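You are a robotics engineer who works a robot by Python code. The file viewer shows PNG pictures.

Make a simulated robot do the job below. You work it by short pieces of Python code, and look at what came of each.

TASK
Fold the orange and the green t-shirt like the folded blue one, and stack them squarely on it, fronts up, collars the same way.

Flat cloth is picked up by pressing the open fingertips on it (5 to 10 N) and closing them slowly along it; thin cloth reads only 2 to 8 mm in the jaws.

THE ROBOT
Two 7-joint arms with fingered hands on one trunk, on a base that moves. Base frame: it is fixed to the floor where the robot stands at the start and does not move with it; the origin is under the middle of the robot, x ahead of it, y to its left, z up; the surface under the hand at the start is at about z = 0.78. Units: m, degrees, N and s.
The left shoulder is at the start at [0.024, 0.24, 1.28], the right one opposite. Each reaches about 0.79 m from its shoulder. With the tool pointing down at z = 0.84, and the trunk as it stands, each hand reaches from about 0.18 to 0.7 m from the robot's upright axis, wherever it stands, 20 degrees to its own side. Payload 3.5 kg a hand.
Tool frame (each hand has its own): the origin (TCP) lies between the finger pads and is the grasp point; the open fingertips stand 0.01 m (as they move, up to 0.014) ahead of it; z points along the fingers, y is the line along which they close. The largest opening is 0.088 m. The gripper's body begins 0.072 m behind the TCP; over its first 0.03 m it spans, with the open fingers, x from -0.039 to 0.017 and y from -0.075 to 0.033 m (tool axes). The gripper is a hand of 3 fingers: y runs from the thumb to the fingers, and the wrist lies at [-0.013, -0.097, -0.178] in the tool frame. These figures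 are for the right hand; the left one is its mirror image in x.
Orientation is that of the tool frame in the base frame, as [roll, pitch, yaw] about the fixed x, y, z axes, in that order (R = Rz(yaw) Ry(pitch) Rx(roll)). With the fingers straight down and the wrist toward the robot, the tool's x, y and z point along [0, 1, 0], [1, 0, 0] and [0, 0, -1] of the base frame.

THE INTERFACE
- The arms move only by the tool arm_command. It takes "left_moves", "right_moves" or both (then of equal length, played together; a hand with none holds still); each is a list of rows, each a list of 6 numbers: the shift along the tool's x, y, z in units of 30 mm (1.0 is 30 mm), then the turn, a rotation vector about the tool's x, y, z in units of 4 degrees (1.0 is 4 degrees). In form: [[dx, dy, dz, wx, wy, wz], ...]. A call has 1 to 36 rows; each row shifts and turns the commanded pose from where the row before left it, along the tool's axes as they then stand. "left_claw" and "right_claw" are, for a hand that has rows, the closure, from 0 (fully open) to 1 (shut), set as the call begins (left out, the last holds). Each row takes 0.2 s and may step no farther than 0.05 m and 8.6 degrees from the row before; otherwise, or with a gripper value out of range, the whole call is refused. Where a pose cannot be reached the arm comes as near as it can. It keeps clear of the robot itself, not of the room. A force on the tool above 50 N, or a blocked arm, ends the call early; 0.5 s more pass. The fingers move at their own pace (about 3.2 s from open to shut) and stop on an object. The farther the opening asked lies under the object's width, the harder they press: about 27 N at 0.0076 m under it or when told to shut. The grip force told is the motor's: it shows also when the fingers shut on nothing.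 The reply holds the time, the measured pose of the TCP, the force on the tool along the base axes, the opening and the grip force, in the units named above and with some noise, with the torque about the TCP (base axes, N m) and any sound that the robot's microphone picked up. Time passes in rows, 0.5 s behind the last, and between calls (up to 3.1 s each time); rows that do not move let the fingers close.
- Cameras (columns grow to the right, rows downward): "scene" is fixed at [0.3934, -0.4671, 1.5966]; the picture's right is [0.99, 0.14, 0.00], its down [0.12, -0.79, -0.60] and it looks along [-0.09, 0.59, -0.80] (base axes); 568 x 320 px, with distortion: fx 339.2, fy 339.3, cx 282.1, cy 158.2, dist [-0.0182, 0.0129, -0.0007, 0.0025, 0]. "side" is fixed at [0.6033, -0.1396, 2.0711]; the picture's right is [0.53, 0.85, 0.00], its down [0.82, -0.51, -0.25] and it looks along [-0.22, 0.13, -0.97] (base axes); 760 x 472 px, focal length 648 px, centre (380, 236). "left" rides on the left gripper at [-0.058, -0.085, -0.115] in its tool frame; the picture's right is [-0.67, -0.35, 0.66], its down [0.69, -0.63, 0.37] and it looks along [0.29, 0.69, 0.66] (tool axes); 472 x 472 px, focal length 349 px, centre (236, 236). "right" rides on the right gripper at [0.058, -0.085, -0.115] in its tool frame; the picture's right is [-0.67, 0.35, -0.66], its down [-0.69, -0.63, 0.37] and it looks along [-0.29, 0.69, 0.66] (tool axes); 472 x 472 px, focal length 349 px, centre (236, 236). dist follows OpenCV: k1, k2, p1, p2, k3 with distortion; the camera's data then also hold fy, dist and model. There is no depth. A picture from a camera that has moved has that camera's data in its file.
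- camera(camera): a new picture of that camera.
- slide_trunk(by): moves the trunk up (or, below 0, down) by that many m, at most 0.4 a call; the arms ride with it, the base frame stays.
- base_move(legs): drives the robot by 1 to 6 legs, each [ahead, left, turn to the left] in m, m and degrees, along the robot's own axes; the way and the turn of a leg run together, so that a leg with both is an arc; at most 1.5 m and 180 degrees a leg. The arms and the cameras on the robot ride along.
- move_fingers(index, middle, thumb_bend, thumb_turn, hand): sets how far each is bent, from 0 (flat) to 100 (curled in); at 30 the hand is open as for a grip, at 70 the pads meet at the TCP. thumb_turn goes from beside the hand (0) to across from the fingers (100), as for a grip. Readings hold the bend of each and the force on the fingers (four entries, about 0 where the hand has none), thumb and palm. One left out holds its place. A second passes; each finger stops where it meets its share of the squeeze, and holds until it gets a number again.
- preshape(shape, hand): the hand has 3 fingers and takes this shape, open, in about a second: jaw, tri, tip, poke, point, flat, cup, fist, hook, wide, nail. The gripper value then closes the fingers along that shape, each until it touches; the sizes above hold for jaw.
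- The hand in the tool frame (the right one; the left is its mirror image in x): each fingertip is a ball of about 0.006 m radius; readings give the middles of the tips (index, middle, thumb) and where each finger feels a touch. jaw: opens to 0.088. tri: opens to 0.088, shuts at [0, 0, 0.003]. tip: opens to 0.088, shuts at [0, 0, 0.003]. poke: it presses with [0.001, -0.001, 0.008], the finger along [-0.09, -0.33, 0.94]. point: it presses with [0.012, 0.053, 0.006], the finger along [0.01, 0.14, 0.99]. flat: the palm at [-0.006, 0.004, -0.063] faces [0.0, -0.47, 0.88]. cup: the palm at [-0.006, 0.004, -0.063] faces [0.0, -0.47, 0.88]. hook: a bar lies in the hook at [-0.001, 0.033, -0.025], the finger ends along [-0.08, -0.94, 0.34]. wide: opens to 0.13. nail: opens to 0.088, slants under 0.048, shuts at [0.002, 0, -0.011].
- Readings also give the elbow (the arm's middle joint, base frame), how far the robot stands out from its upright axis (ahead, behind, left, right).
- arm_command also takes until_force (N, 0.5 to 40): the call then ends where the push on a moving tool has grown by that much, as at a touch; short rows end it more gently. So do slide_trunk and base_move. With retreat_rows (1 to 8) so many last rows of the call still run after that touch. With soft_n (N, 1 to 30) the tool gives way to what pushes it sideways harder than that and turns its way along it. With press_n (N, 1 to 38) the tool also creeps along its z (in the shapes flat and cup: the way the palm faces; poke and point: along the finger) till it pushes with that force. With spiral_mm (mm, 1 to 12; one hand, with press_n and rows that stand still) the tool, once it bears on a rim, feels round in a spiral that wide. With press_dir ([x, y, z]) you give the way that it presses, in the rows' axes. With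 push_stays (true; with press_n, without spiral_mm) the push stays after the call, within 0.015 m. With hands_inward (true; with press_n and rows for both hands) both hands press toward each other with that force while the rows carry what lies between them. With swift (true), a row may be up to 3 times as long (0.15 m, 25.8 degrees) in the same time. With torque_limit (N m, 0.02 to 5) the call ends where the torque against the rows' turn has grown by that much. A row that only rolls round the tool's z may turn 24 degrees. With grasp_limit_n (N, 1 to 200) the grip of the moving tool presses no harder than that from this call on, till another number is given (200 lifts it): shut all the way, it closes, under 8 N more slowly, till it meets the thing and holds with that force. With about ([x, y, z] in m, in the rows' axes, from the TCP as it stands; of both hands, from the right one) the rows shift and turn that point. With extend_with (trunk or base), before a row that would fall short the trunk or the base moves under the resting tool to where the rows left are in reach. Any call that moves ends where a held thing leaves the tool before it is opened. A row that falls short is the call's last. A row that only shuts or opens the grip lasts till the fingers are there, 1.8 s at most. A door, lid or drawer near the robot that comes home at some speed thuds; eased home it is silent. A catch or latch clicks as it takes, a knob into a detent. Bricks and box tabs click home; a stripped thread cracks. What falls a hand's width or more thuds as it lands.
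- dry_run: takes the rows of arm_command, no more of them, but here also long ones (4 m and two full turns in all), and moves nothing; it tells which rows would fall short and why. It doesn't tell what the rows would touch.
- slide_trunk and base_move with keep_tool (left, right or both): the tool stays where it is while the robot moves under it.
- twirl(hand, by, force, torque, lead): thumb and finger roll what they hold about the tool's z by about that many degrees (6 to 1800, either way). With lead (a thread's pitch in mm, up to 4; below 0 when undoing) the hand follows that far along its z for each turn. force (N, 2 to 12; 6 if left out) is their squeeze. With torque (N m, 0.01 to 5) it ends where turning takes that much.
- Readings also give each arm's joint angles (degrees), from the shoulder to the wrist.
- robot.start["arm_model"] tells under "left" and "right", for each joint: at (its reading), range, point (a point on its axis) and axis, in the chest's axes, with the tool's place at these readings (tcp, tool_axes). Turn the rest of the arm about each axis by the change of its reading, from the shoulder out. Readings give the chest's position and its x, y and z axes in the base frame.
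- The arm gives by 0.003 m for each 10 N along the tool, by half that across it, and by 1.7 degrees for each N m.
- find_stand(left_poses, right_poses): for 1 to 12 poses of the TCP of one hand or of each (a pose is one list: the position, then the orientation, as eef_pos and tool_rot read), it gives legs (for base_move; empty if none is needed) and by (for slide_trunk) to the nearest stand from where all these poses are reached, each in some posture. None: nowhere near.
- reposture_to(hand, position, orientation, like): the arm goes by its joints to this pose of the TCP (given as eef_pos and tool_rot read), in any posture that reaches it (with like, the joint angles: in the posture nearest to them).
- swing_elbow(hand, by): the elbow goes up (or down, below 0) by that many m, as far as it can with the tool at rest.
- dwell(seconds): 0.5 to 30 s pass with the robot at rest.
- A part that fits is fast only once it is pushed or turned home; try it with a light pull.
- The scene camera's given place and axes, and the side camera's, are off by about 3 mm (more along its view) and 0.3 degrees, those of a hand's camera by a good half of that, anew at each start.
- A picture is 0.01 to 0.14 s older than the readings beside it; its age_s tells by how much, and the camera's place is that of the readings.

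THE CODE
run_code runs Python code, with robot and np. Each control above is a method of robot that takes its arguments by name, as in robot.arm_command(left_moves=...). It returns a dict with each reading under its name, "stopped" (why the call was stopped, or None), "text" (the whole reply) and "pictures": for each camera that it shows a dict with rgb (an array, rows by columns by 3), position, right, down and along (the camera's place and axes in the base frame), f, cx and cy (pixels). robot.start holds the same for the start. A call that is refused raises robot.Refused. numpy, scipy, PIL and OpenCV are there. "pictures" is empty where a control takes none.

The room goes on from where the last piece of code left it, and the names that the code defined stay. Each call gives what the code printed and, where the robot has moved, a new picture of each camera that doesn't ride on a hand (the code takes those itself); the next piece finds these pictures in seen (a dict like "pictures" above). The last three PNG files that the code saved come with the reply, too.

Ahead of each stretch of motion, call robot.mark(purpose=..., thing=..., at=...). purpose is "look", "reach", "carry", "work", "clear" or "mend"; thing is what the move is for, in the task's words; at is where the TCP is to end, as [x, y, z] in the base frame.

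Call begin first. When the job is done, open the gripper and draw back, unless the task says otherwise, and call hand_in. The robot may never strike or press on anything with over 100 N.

Request:
begin()

```text
The code runs in /workdir/runs/start0.
t: 0.0
left_eef_pos: [0.3814, 0.2959, 1.0831]
left_tool_rot: [-179.9, 0.2, 90.0]
left_contact_force: [0.0, 0.0, 0.0]
left_moment: [0.0, 0.0, 0.0]
left_gripper_width: 0.0876
left_finger_force: 0.2
left_shape: jaw
left_bend: [30.0, 30.0, 30.0, 97.0]
left_finger forces: [0.1, 0.0, 0.0, 0.0, 0.0, 0.0]
left_fingertips: [[-0.0045, 0.049, 0.0018], [0.0087, 0.0501, 0.0035], [0.0003, -0.0496, 0.0009]]
left_joint angles: [14.4, 52.5, -0.8, 137.1, 85.7, -120.9, 81.1]
left_elbow: [0.108, 0.474, 1.108]
right_eef_pos: [0.3978, -0.0714, 1.0127]
right_tool_rot: [-179.8, 0.0, 90.1]
right_contact_force: [0.0, 0.0, 0.0]
right_moment: [0.0, 0.0, 0.0]
right_gripper_width: 0.0876
right_finger_force: 0.2
right_shape: jaw
right_bend: [30.0, 30.0, 30.0, 97.0]
right_finger forces: [0.0, 0.0, 0.0, 0.0, 0.0, 0.0]
right_fingertips: [[0.0052, 0.0491, 0.0021], [-0.0091, 0.05, 0.0037], [0.0002, -0.0504, 0.001]]
right_joint angles: [17.6, -3.3, -25.3, 123.8, 35.0, -134.2, 73.1]
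right_elbow: [0.126, -0.204, 0.997]
trunk travel left (down, up): [-0.354, 0.1]
robot x, y, heading: [-0.0019, 0.0016, -0.0]
stands out: [0.46, 0.23, 0.55, 0.3]
chest position: [-0.0198, 0.0016, 1.2794]
chest axes: [[0.9996, 0.0, -0.0296], [0.0, 1.0, -0.0012], [0.0296, 0.0012, 0.9996]]
at 0 s; pictures: scene, side
```

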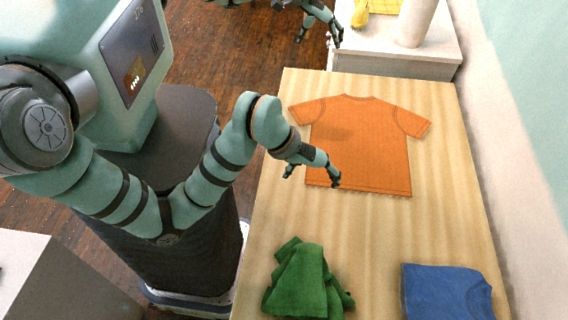

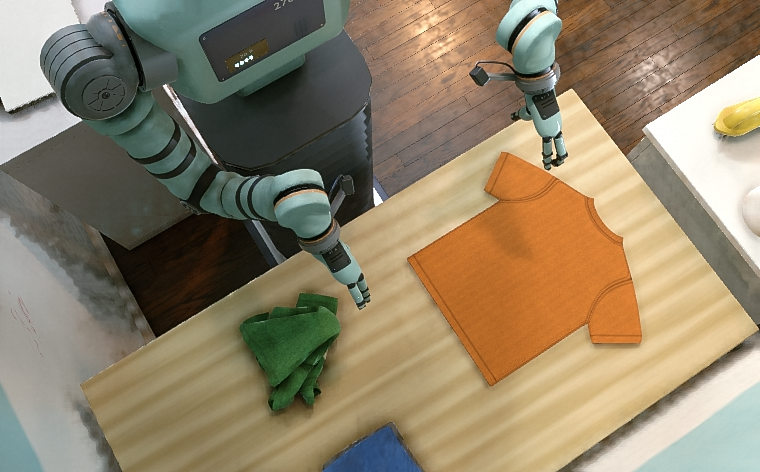

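```python
import numpy as np, cv2, json
from PIL import Image
s=robot.start
print(s.keys())
for k,v in s['pictures'].items():
    print(k,{a:(b if a!='rgb' else b.shape) for a,b in v.items()})
print(json.dumps(s['arm_model'],default=str)[:3000])
def up(p,name,f=3,box=None):
    im=p['rgb'] if isinstance(p,dict) else p
    if box: im=im[box[1]:box[3],box[0]:box[2]]
    Image.fromarray(np.ascontiguousarray(im)).resize((int(im.shape[1]*f),int(im.shape[0]*f)),Image.LANCZOS).save(name)
up(s['pictures']['scene'],'scene.png',3)
up(s['pictures']['side'],'side.png',2)
```

```text
dict_keys(['stopped', 'text', 't', 'left_eef_pos', 'left_tool_rot', 'left_contact_force', 'left_moment', 'left_gripper_width', 'left_finger_force', 'left_shape', 'left_bend', 'left_finger forces', 'left_fingertips', 'left_joint angles', 'left_elbow', 'right_eef_pos', 'right_tool_rot', 'right_contact_force', 'right_moment', 'right_gripper_width', 'right_finger_force', 'right_shape', 'right_bend', 'right_finger forces', 'right_fingertips', 'right_joint angles', 'right_elbow', 'trunk travel left (down, up)', 'robot x, y, heading', 'stands out', 'chest position', 'chest axes', 'pictures', 'arm_model'])
scene {'position': array([ 0.3934, -0.4671,  1.5966]), 'right': array([0.9894, 0.145 , 0.    ]), 'down': array([ 0.1162, -0.7925, -0.5987]), 'along': array([-0.0868,  0.5924, -0.8009]), 'f': 339.2, 'cx': 282.1, 'cy': 158.2, 'fy': 339.3, 'dist': array([-0.0182,  0.0129, -0.0007,  0.0025,  0.    ]), 'model': 'radial', 'age_s': 0.034, 'rgb': (320, 568, 3)}
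right {'position': array([ 0.3128, -0.0137,  1.1287]), 'right': array([ 0.3513, -0.669 ,  0.655 ]), 'down': array([-0.6291, -0.6868, -0.364 ]), 'along': array([ 0.6934, -0.2842, -0.6621]), 'f': 349.1, 'cx': 236.0, 'cy': 236.0, 'age_s': 0.037, 'rgb': (472, 472, 3)}
left {'position': array([0.2962, 0.2385, 1.1985]), 'right': array([-0.349 , -0.6729, -0.6523]), 'down': array([-0.6305,  0.6836, -0.3678]), 'along': array([ 0.6932,  0.2828, -0.6628]), 'f': 349.1, 'cx': 236.0, 'cy': 236.0, 'age_s': 0.043, 'rgb': (472, 472, 3)}
side {'position': array([ 0.6033, -0.1396,  2.0711]), 'right': array([0.5308, 0.8475, 0.    ]), 'down': array([ 0.8197, -0.5134, -0.254 ]), 'along': array([-0.2153,  0.1348, -0.9672]), 'f': 648.4, 'cx': 380.0, 'cy': 236.0, 'age_s': 0.034, 'rgb': (472, 760, 3)}
{"left": {"at": [14.39, 52.5, -0.77, 137.09, 85.66, -120.87, 81.1], "range": [[-66.0, 170.0], [-23.0, 147.0], [-147.0, 147.0], [2.0, 144.0], [-164.0, 164.0], [-164.0, 164.0], [-172.0, 172.0]], "point": [[0.0383, 0.1715, 0.0014], [0.0432, 0.2387, 0.002], [0.0616, 0.3098, -0.0506], [0.1326, 0.4732, -0.167], [0.2039, 0.4291, -0.1203], [0.3033, 0.3063, -0.0071], [0.3377, 0.3062, -0.0501]], "axis": [[0.0004, -0.955, -0.2966], [0.9683, -0.0737, 0.2387], [-0.2036, -0.7864, 0.5832], [0.1316, -0.6122, -0.7797], [-0.5114, 0.6318, -0.5825], [-0.9804, -0.1346, -0.1438], [-0.6249, 0.001, 0.7807]], "slides": [false, false, false, false, false, false, false], "tcp": [0.4053, 0.2934, -0.182], "tool_axes": [[-0.0004, 1.0, -0.0017], [0.9996, 0.0005, 0.0292], [0.0292, -0.0017, -0.9996]]}, "right": {"at": [17.61, -3.32, -25.3, 123.8, 35.05, -134.2, 73.11], "range": [[-66.0, 170.0], [-23.0, 147.0], [-147.0, 147.0], [2.0, 144.0], [-164.0, 164.0], [-164.0, 164.0], [-172.0, 172.0]], "point": [[0.0383, -0.1745, 0.001], [0.0443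, -0.2416, 0.0018], [0.07, -0.2351, -0.0846], [0.1536, -0.2054, -0.278], [0.2211, -0.1608, -0.2264], [0.3221, -0.087, -0.0777], [0.3564, -0.0868, -0.1206]], "axis": [[-0.0004, -0.9557, 0.2944], [-0.9528, -0.0891, -0.2904], [0.2846, 0.072, -0.9559], [0.5031, -0.86, 0.085], [0.5198, 0.3798, 0.7652], [0.96, -0.2503, 0.1257], [0.624, 0.0027, -0.7814]], "slides": [false, false, false, false, false, false, false], "tcp": [0.4239, -0.0737, -0.2527], "tool_axes": [[-0.0017, 1.0, 0.002], [0.9996, 0.0016, 0.0281], [0.0281, 0.0021, -0.9996]]}}
at 0 s; pictures: scene.png, side.png
```

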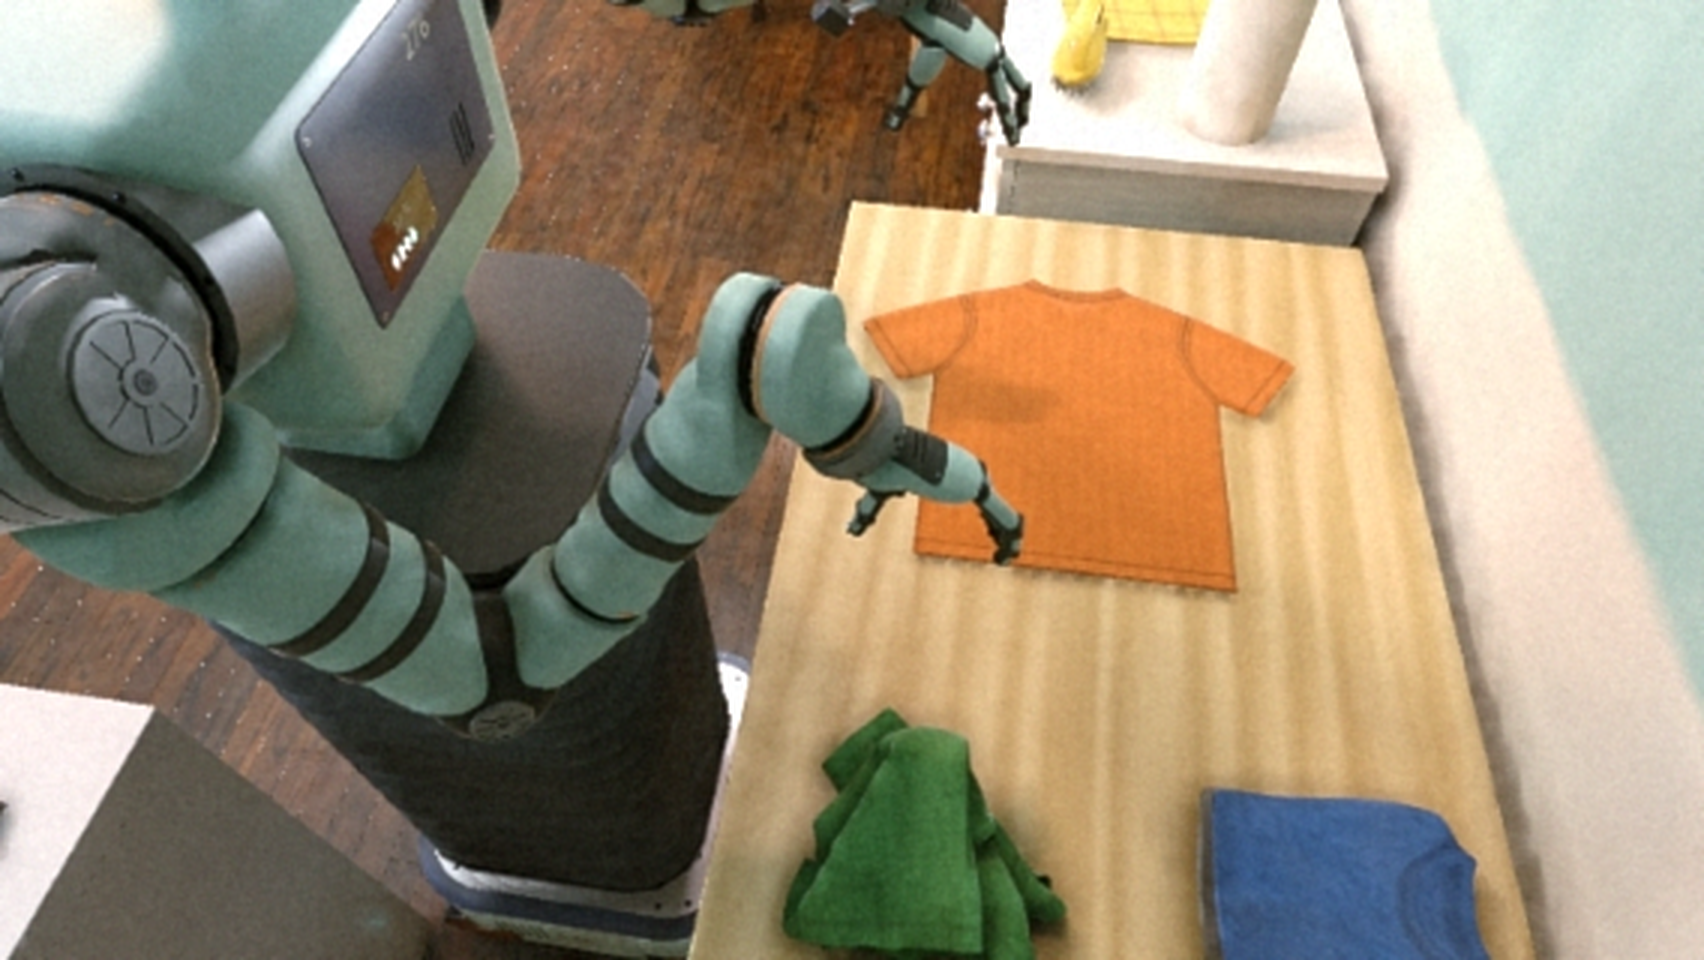

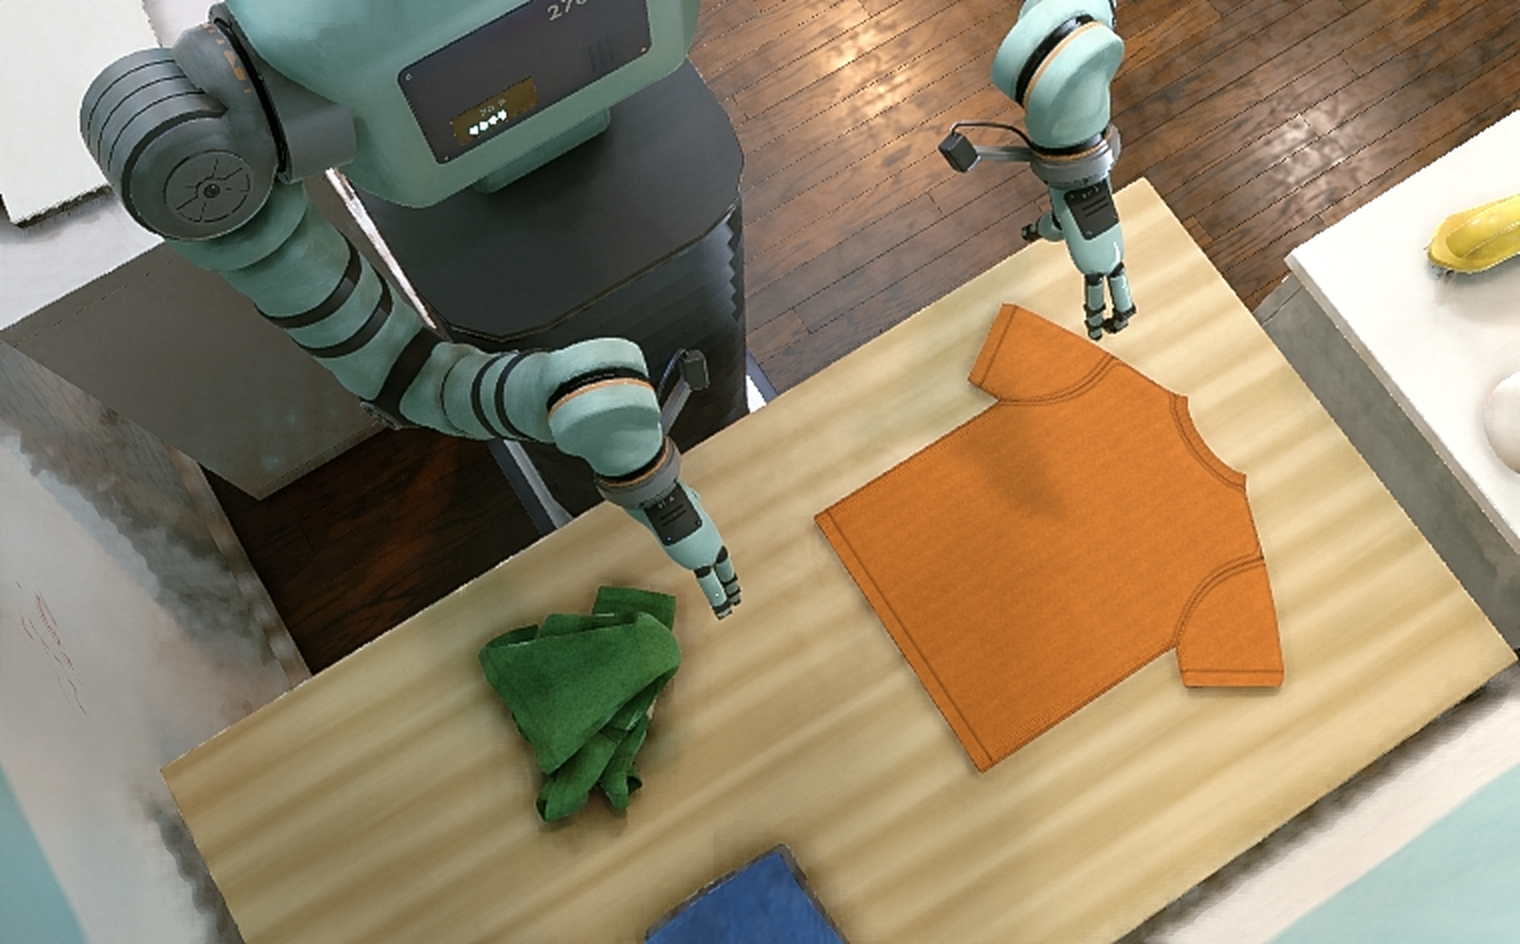

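```python
from PIL import ImageDraw
def proj(p,P):
    P=np.asarray(P,float); d=P-p['position']
    z=d@p['along']; x=(d@p['right'])/z; y=(d@p['down'])/z
    if p.get('dist') is not None:
        k1,k2,p1,p2,k3=p['dist']; r2=x*x+y*y; g=1+k1*r2+k2*r2**2+k3*r2**3
        x,y=x*g+2*p1*x*y+p2*(r2+2*x*x), y*g+p1*(r2+2*y*y)+2*p2*x*y
    u=p['f']*x+p['cx']; v=p.get('fy',p['f'])*y+p['cy']
    u=np.where(z>0.01,u,-1e4)
    return np.stack([u,v],-1)
def ray(p,u,v):
    x=(u-p['cx'])/p['f']; y=(v-p['cy'])/p.get('fy',p['f'])
    if p.get('dist') is not None:
        K=np.array([[p['f'],0,p['cx']],[0,p.get('fy',p['f']),p['cy']],[0,0,1]])
        x,y=cv2.undistortPoints(np.array([[[u,v]]],float),K,np.array(p['dist']))[0,0]
    d=p['along']+x*p['right']+y*p['down']
    return d/np.linalg.norm(d)
def bp(p,u,v,z=0.78):
    d=ray(p,u,v); return p['position']+d*(z-p['position'][2])/d[2]
def tri(obs):
    A=np.zeros((3,3));b=np.zeros(3)
    for p,u,v in obs:
        d=ray(p,u,v);M=np.eye(3)-np.outer(d,d);A+=M;b+=M@p['position']
    X=np.linalg.solve(A,b)
    return X,[np.round(proj(p,X)-[u,v],1) for p,u,v in obs]
def ortho(p,xr=(0.2,1.0),yr=(-0.9,0.7),z=0.78,res=0.001,grid=0.1,name=None,pts=None,gain=1.0):
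    # image: up = +x, left = +y
    xs=np.arange(xr[1],xr[0],-res); ys=np.arange(yr[1],yr[0],-res)
    Y,X=np.meshgrid(ys,xs)
    uv=proj(p,np.stack([X,Y,np.full_like(X,z)],-1)).astype(np.float32)
    im=cv2.remap(np.ascontiguousarray(p['rgb']),uv[...,0],uv[...,1],cv2.INTER_CUBIC)
    if gain!=1: im=np.clip(im.astype(float)*gain,0,255).astype(np.uint8)
    I=Image.fromarray(im); D=ImageDraw.Draw(I,'RGBA')
    if grid:
        for gx in np.arange(np.ceil(xr[0]/grid)*grid,xr[1],grid):
            r=(xr[1]-gx)/res; D.line([(0,r),(I.width,r)],fill=(255,255,255,70)); D.text((2,r),'x%.2f'%gx,fill=(255,0,0,255))
        for gy in np.arange(np.ceil(yr[0]/grid)*grid,yr[1],grid):
            c=(yr[1]-gy)/res; D.line([(c,0),(c,I.height)],fill=(255,255,255,70)); D.text((c+2,2),'y%.2f'%gy,fill=(255,0,0,255))
    if pts is not None:
        for q in pts:
            c=(yr[1]-q[1])/res; r=(xr[1]-q[0])/res; D.ellipse([c-3,r-3,c+3,r+3],outline=(255,0,255,255))
    if name: I.save(name)
    return I
P0=s['pictures']
ortho(P0['side'],name='o_side.png'); ortho(P0['scene'],name='o_scene.png')
Image.fromarray(np.hstack([P0['left']['rgb'],P0['right']['rgb']])).resize((1888,944),Image.LANCZOS).save('hands.png')
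```

```text
at 0 s; pictures: o_side.png, o_scene.png, hands.png
```

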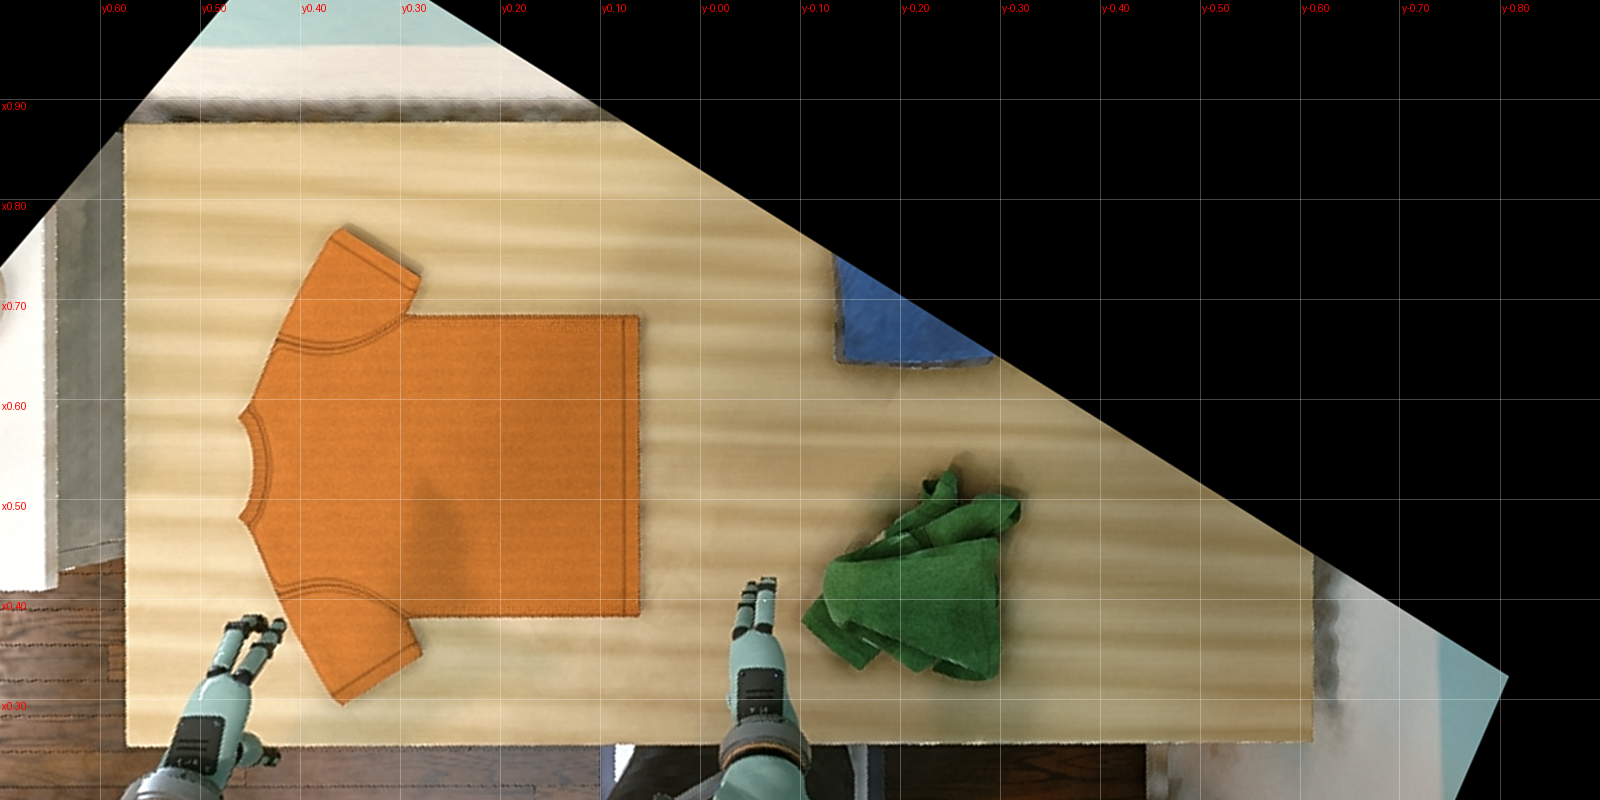

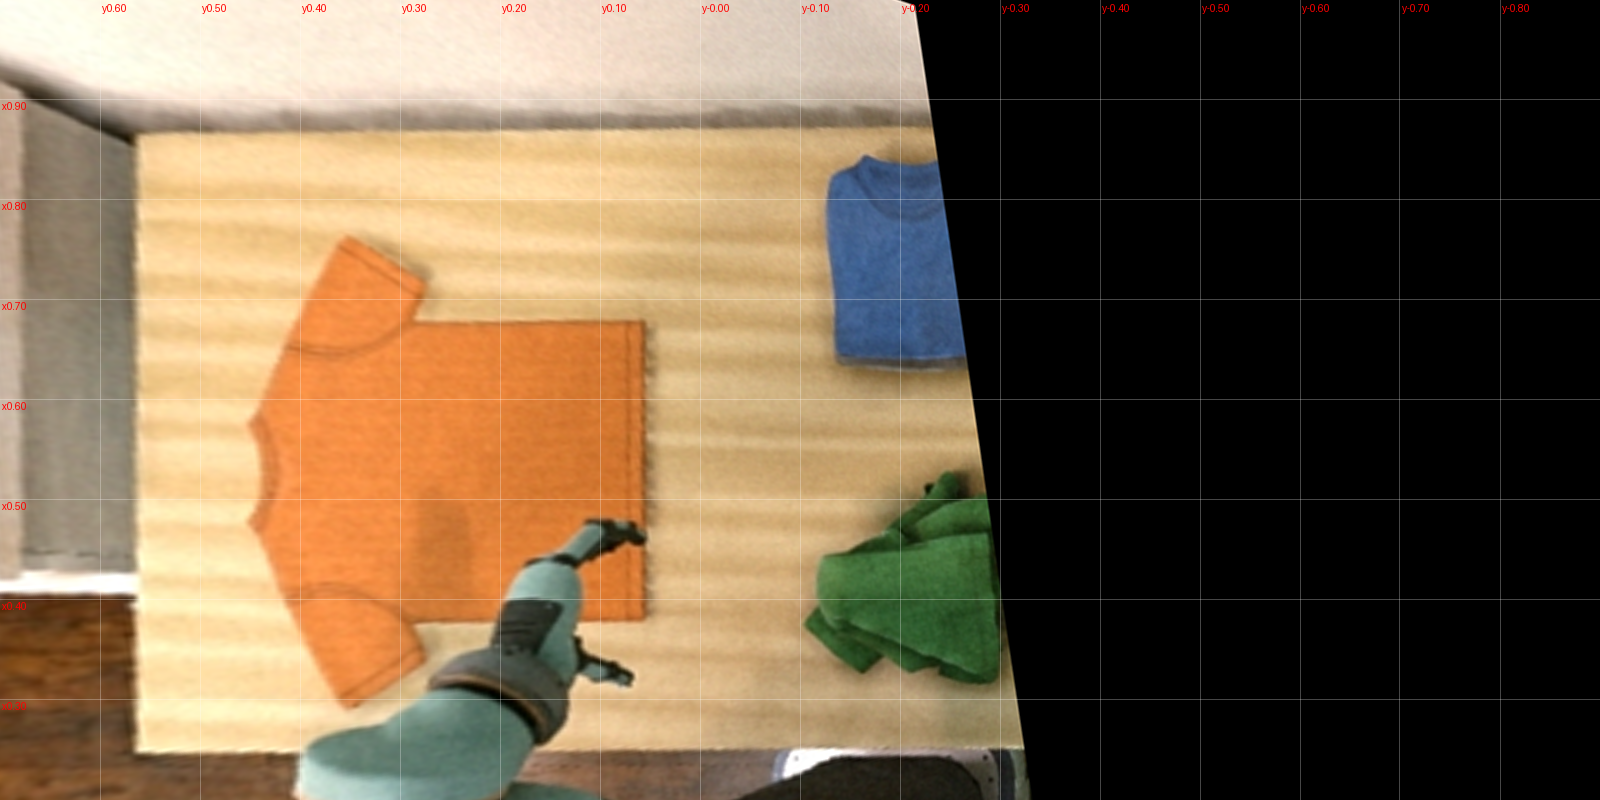

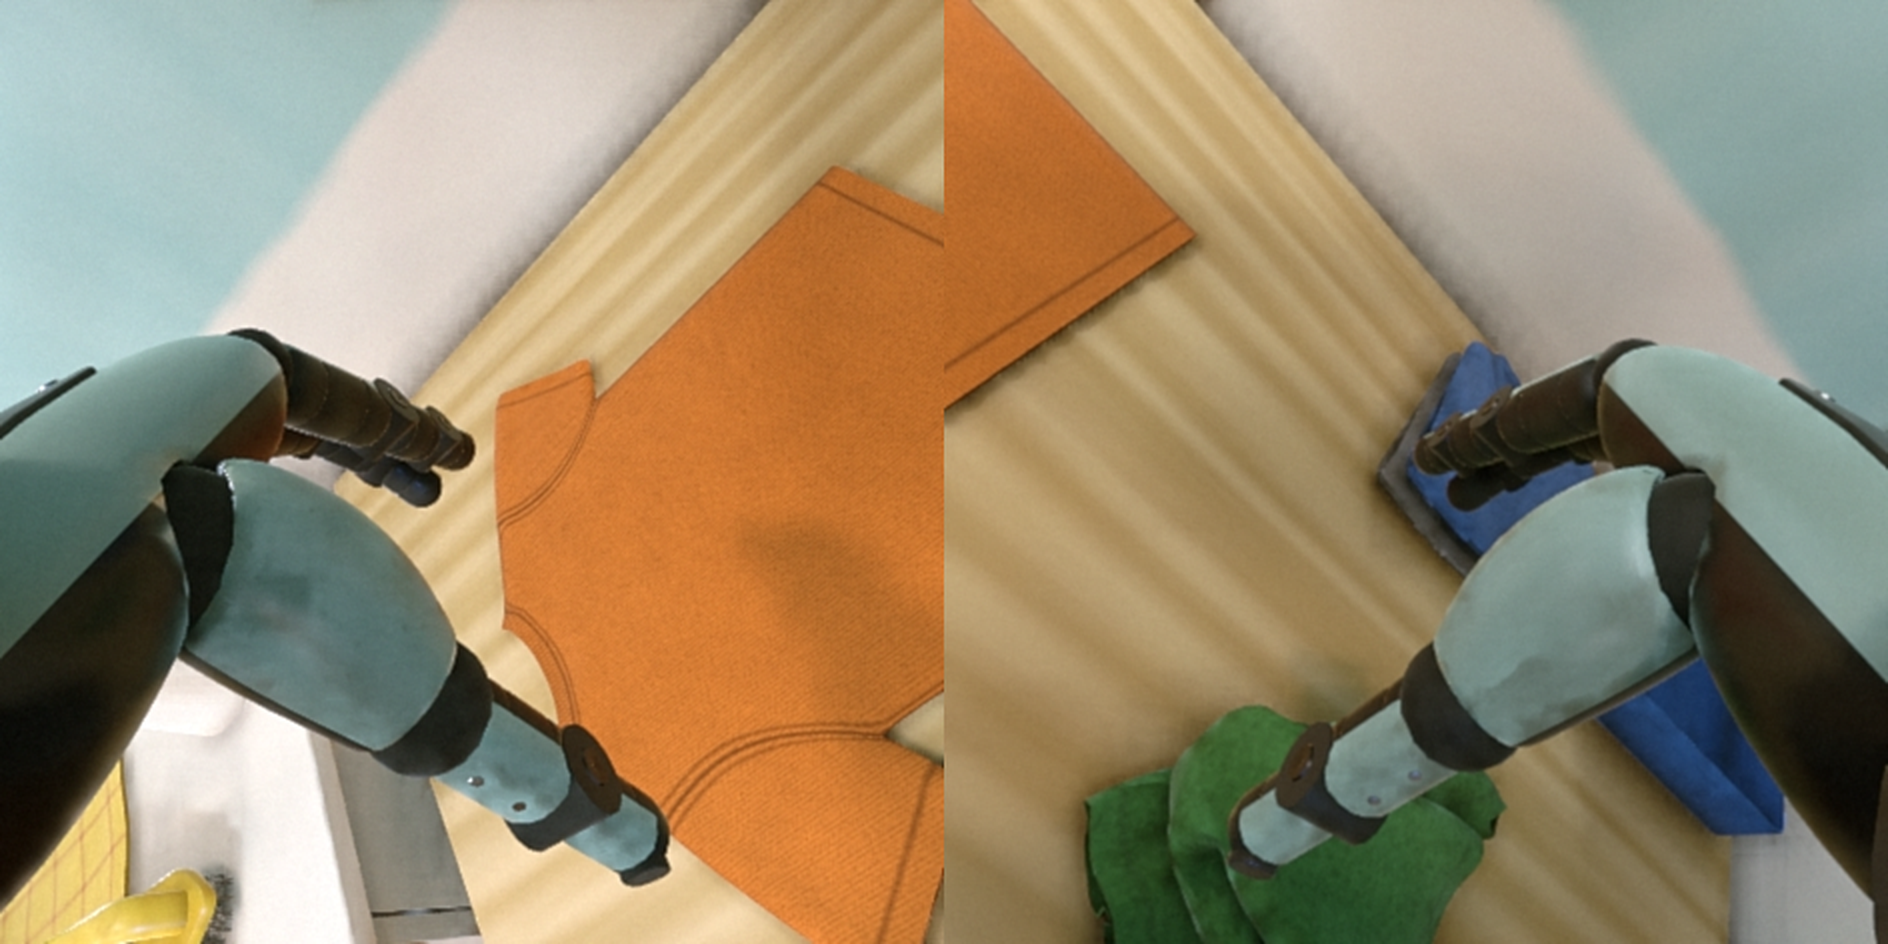

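```python
ortho(P0['right'],name='o_r.png')
up(P0['right'],'r.png',4,(200,140,472,472))
a=ortho(P0['scene'],(0.58,0.9),(-0.35,-0.05),res=0.0004,grid=0.05)
b=ortho(P0['side'],(0.58,0.9),(-0.35,-0.05),res=0.0004,grid=0.05)
Image.fromarray(np.hstack([np.array(a),np.array(b)])).save('blue.png')
```

```text
at 0 s; pictures: o_r.png, r.png, blue.png
```

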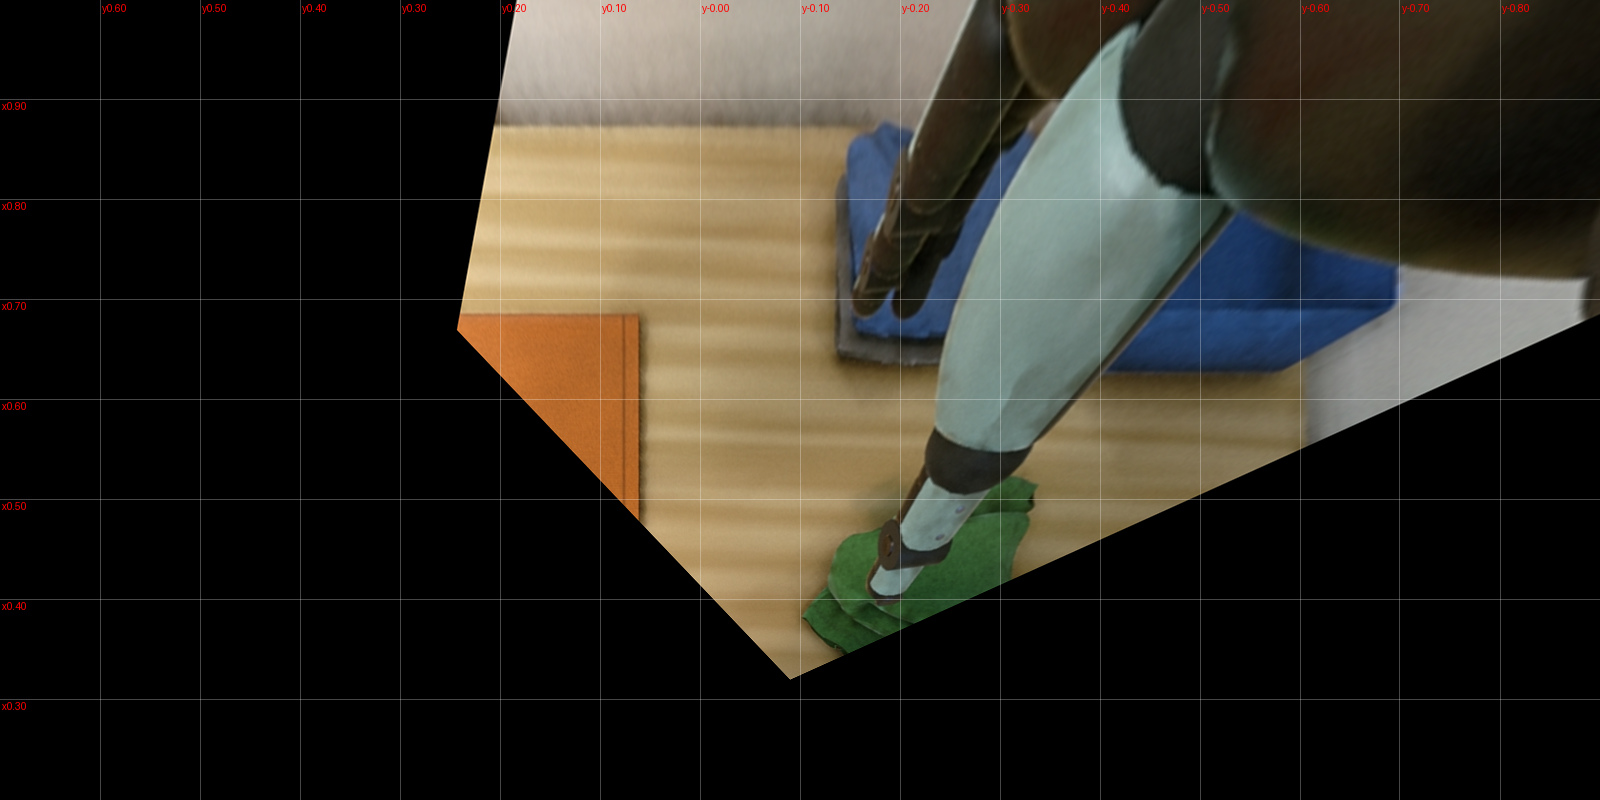

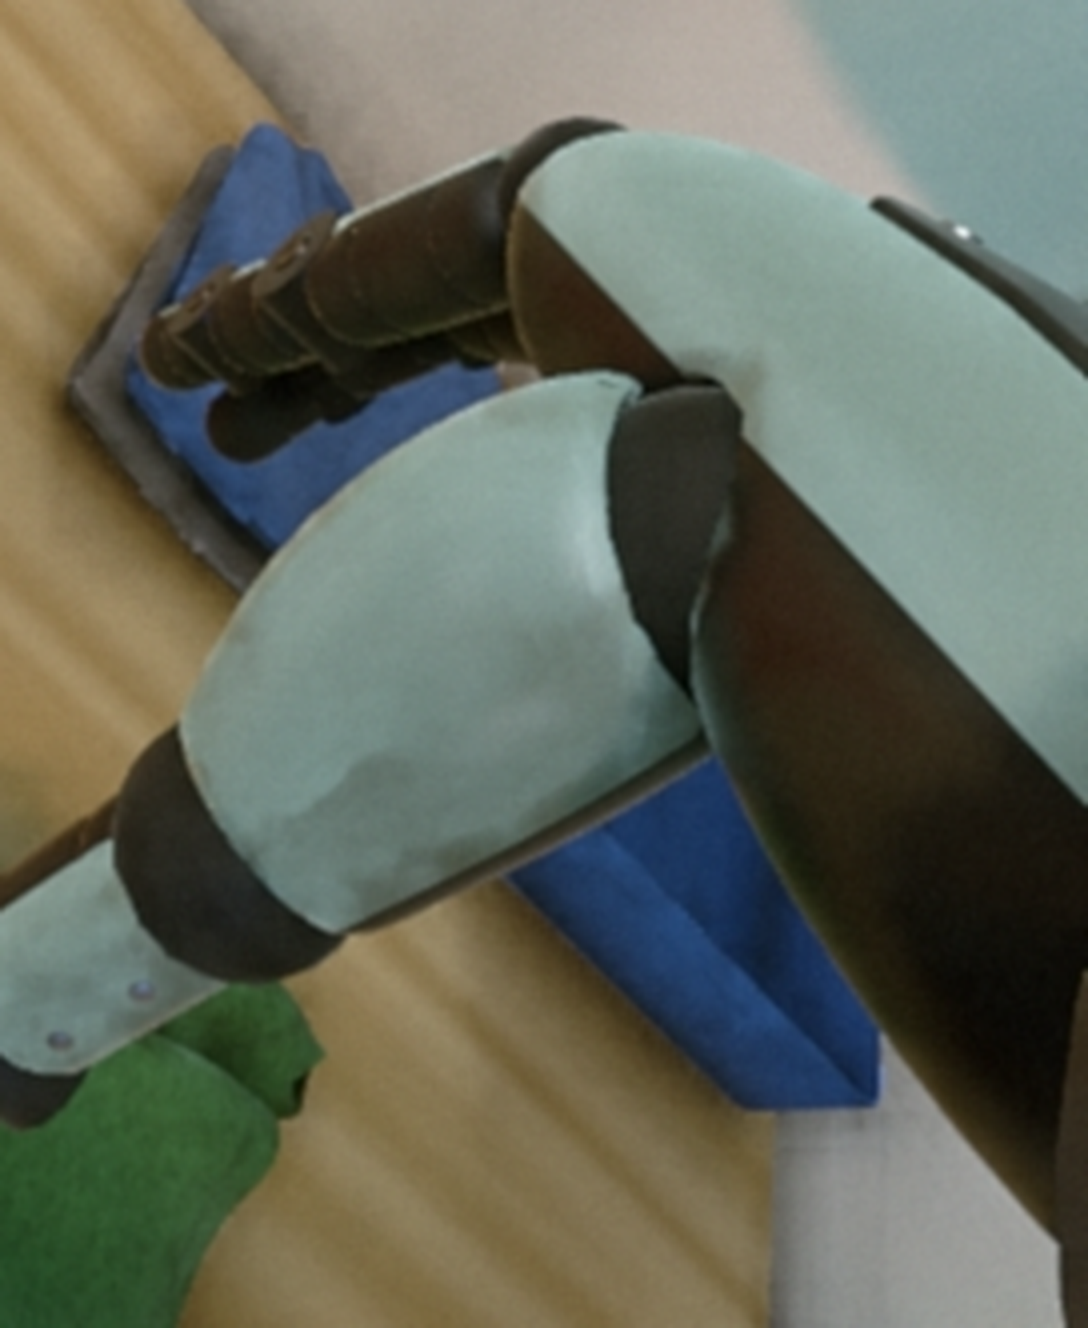

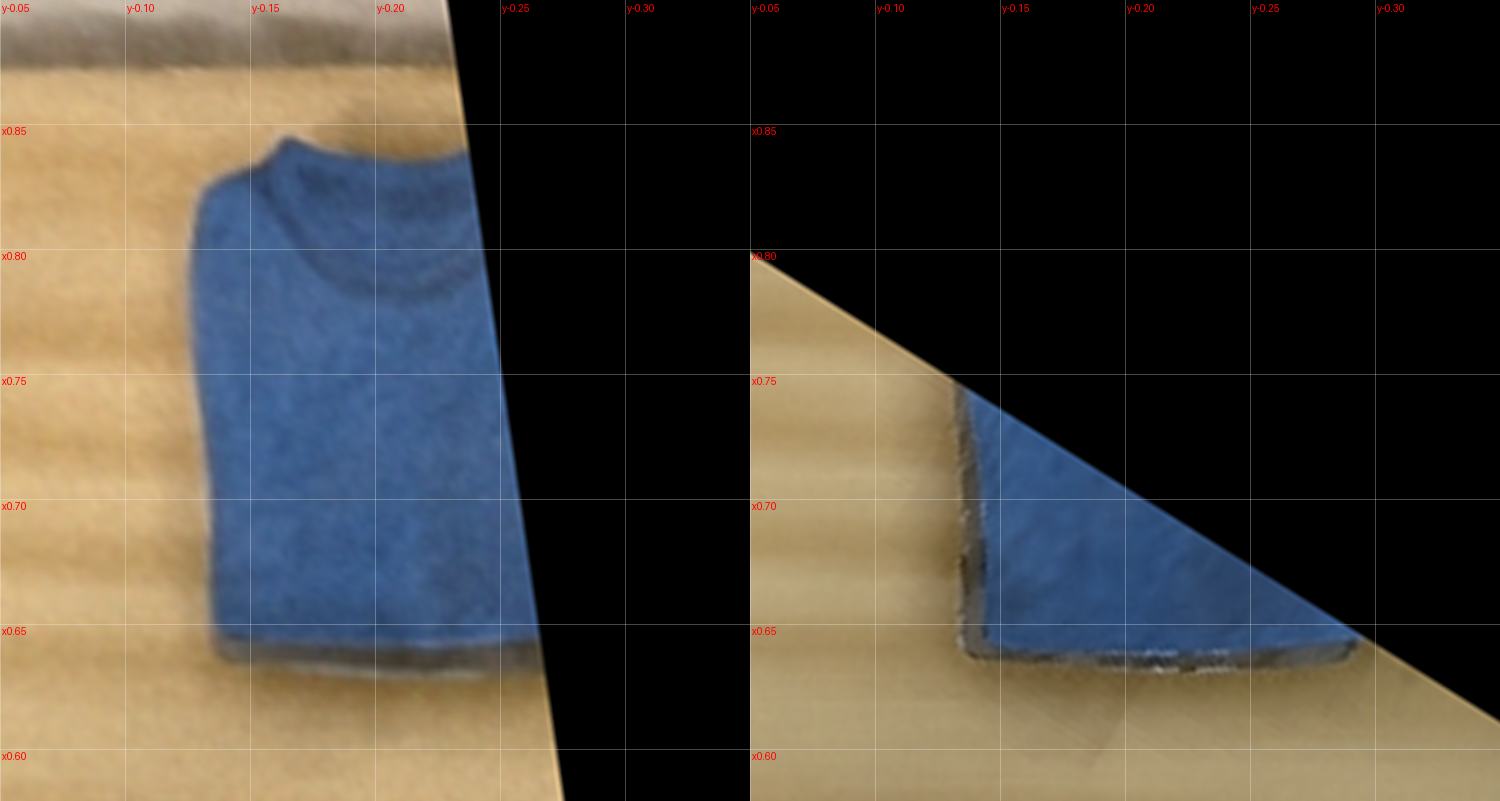

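```python
from scipy.spatial.transform import Rotation as Rot
def RR(phi,tilt=0,roll=0):
    # phi: heading of tool y (deg); tilt>0: fingers lean toward tool +y (forward); roll about heading
    R=Rot.from_euler('xyz',[180,0,phi+90],degrees=True)
    return R*Rot.from_rotvec([-np.radians(tilt),0,0])*Rot.from_rotvec([0,np.radians(roll),0])
def pose(p,R): return [float(a) for a in p]+[float(a) for a in R.as_euler('xyz',degrees=True)]
print(RR(0,20).as_matrix().round(2))
def fs(L=None,Rr=None):
    kw={}
    if L: kw['left_poses']=[pose(*a) for a in L]
    if Rr: kw['right_poses']=[pose(*a) for a in Rr]
    r=robot.find_stand(**kw); print(r['text']); return r
z=0.79
fs([((0.31,0.345,z),RR(-75)),((0.6,0.345,z),RR(-75))],[((0.395,0.095,z),RR(90)),((0.51,0.095,z),RR(90))])
fs([((0.757,0.345,z),RR(-90)),((0.47,0.345,z),RR(-90))],[((0.672,0.095,z),RR(90)),((0.555,0.095,z),RR(90))])
fs([((0.757,0.345,z),RR(-90)),((0.31,0.345,z),RR(-75))],[((0.672,0.095,z),RR(90)),((0.395,0.095,z),RR(90))])
fs([((0.82,-0.15,0.83),RR(-45))],[((0.82,-0.28,0.83),RR(45))])
fs([((0.82,-0.15,0.83),RR(0,30))],[((0.82,-0.28,0.83),RR(0,30))])
fs([((0.74,-0.15,0.83),RR(-90))],[((0.74,-0.28,0.83),RR(90))])
S,C=P0['side'],P0['scene']
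print('cabinet top corner',tri([(S,14/2,222/2),(C,152/3,706/3)]))
print('cab floor',bp(S,260/2,499/2,0),bp(S,400/2,418/2,0), bp(C,450/3,915/3,0))
print('table corner',tri([(S,1143/2,177/2),(C,853/3,202/3)]), tri([(S,1518/2,657/2),(C,1361/3,249/3)]))
print('hem far',tri([(S,982/2,771/2),(C,1236/3,591/3),(P0['right'],(1196-944)/2,236/2),(P0['left'],834/2,166/2)]))
```

```text
[[ 0.    0.94  0.34]
 [ 1.   -0.   -0.  ]
 [-0.    0.34 -0.94]]
legs: [[0.075, 0.0, 0.0]]
by: -0.2
legs: [[0.15, 0.15, 0.0]]
by: -0.2
legs: None
by: None
legs: [[0.15, -0.225, 0.0]]
by: -0.2
legs: [[0.15, -0.225, 0.0]]
by: -0.2
legs: [[0.15, -0.225, 0.0]]
by: -0.2
cabinet top corner (array([ 0.06796744, -0.3509388 ,  1.26444203]), [array([26.5, 31.2]), array([-49.9, -13.5])])
cab floor [-0.25473357 -0.57119283  0.        ] [-0.25574742 -0.31083717  0.        ] [-2.45765280e-01 -1.81770240e-01  2.22044605e-16]
table corner (array([0.2489429 , 0.58408737, 0.76047691]), [array([-0.2, -0.5]), array([0.3, 0.1])]) (array([0.88056148, 0.58948729, 0.75761441]), [array([-0. , -0.1]), array([ 0., -0.])])
hem far (array([0.68320557, 0.0595698 , 0.78200524]), [array([-2. ,  0.5]), array([ 1.3, -1.3]), array([0.5, 0.2]), array([0.7, 2.3])])
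at 0 s; pictures: scene, side
```

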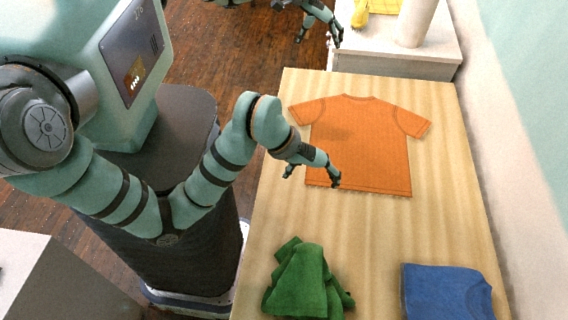

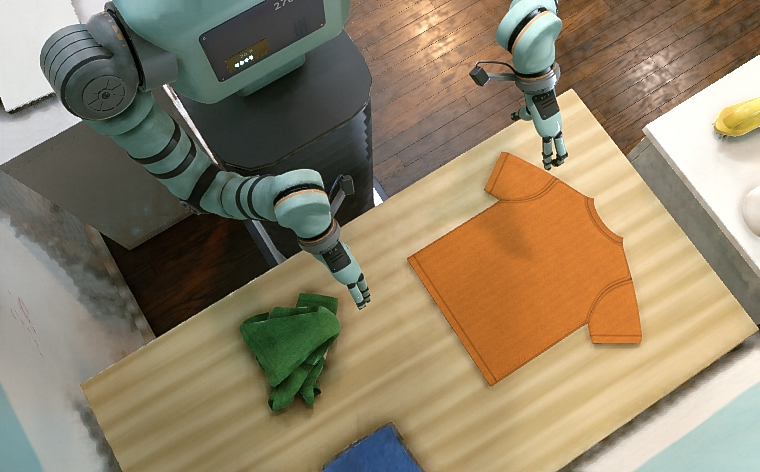

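```python
up(S,'a.png',4,(150,0,420,290))
up(C,'b.png',4,(0,60,290,320))
for z in (0.8,0.9,1.0):
    print(z,'side',[bp(S,u/2,v/2,z).round(3) for u,v in [(452,328),(530,338),(728,212),(745,165)]])
    print(z,'scene',[bp(C,u/3,v/3,z).round(3) for u,v in [(560,540),(652,330),(640,290),(590,262)]])
print('cab',tri([(S,14/2,222/2),(C,152/3,706/3)]))
for z in (0.7,0.8,0.9): print(z,bp(C,152/3,706/3,z),bp(S,14/2,222/2,z))
```

```text
0.8 side [array([ 0.018, -0.152,  0.8  ]), array([ 0.071, -0.089,  0.8  ]), array([0.058, 0.161, 0.8  ]), array([0.021, 0.206, 0.8  ])]
0.8 scene [array([0.053, 0.008, 0.8  ]), array([0.068, 0.287, 0.8  ]), array([0.038, 0.346, 0.8  ]), array([-0.033,  0.384,  0.8  ])]
0.9 side [array([ 0.064, -0.151,  0.9  ]), array([ 0.113, -0.093,  0.9  ]), array([0.101, 0.138, 0.9  ]), array([0.067, 0.179, 0.9  ])]
0.9 scene [array([ 0.096, -0.052,  0.9  ]), array([0.109, 0.192, 0.9  ]), array([0.082, 0.244, 0.9  ]), array([0.021, 0.277, 0.9  ])]
1.0 side [array([ 0.11, -0.15,  1.  ]), array([ 0.155, -0.097,  1.   ]), array([0.144, 0.114, 1.   ]), array([0.113, 0.152, 1.   ])]
1.0 scene [array([ 0.138, -0.112,  1.   ]), array([0.149, 0.098, 1.   ]), array([0.127, 0.142, 1.   ]), array([0.074, 0.17 , 1.   ])]
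cab (array([ 0.06796744, -0.3509388 ,  1.26444203]), [array([26.5, 31.2]), array([-49.9, -13.5])])
0.7 [-0.31650501 -0.17090869  0.7       ] [-0.41008975 -0.51851323  0.7       ]
0.8 [-0.23732756 -0.20394364  0.8       ] [-0.33617904 -0.49087752  0.8       ]
0.9 [-0.15815011 -0.23697858  0.9       ] [-0.26226833 -0.46324181  0.9       ]
at 0 s; pictures: a.png, b.png
```

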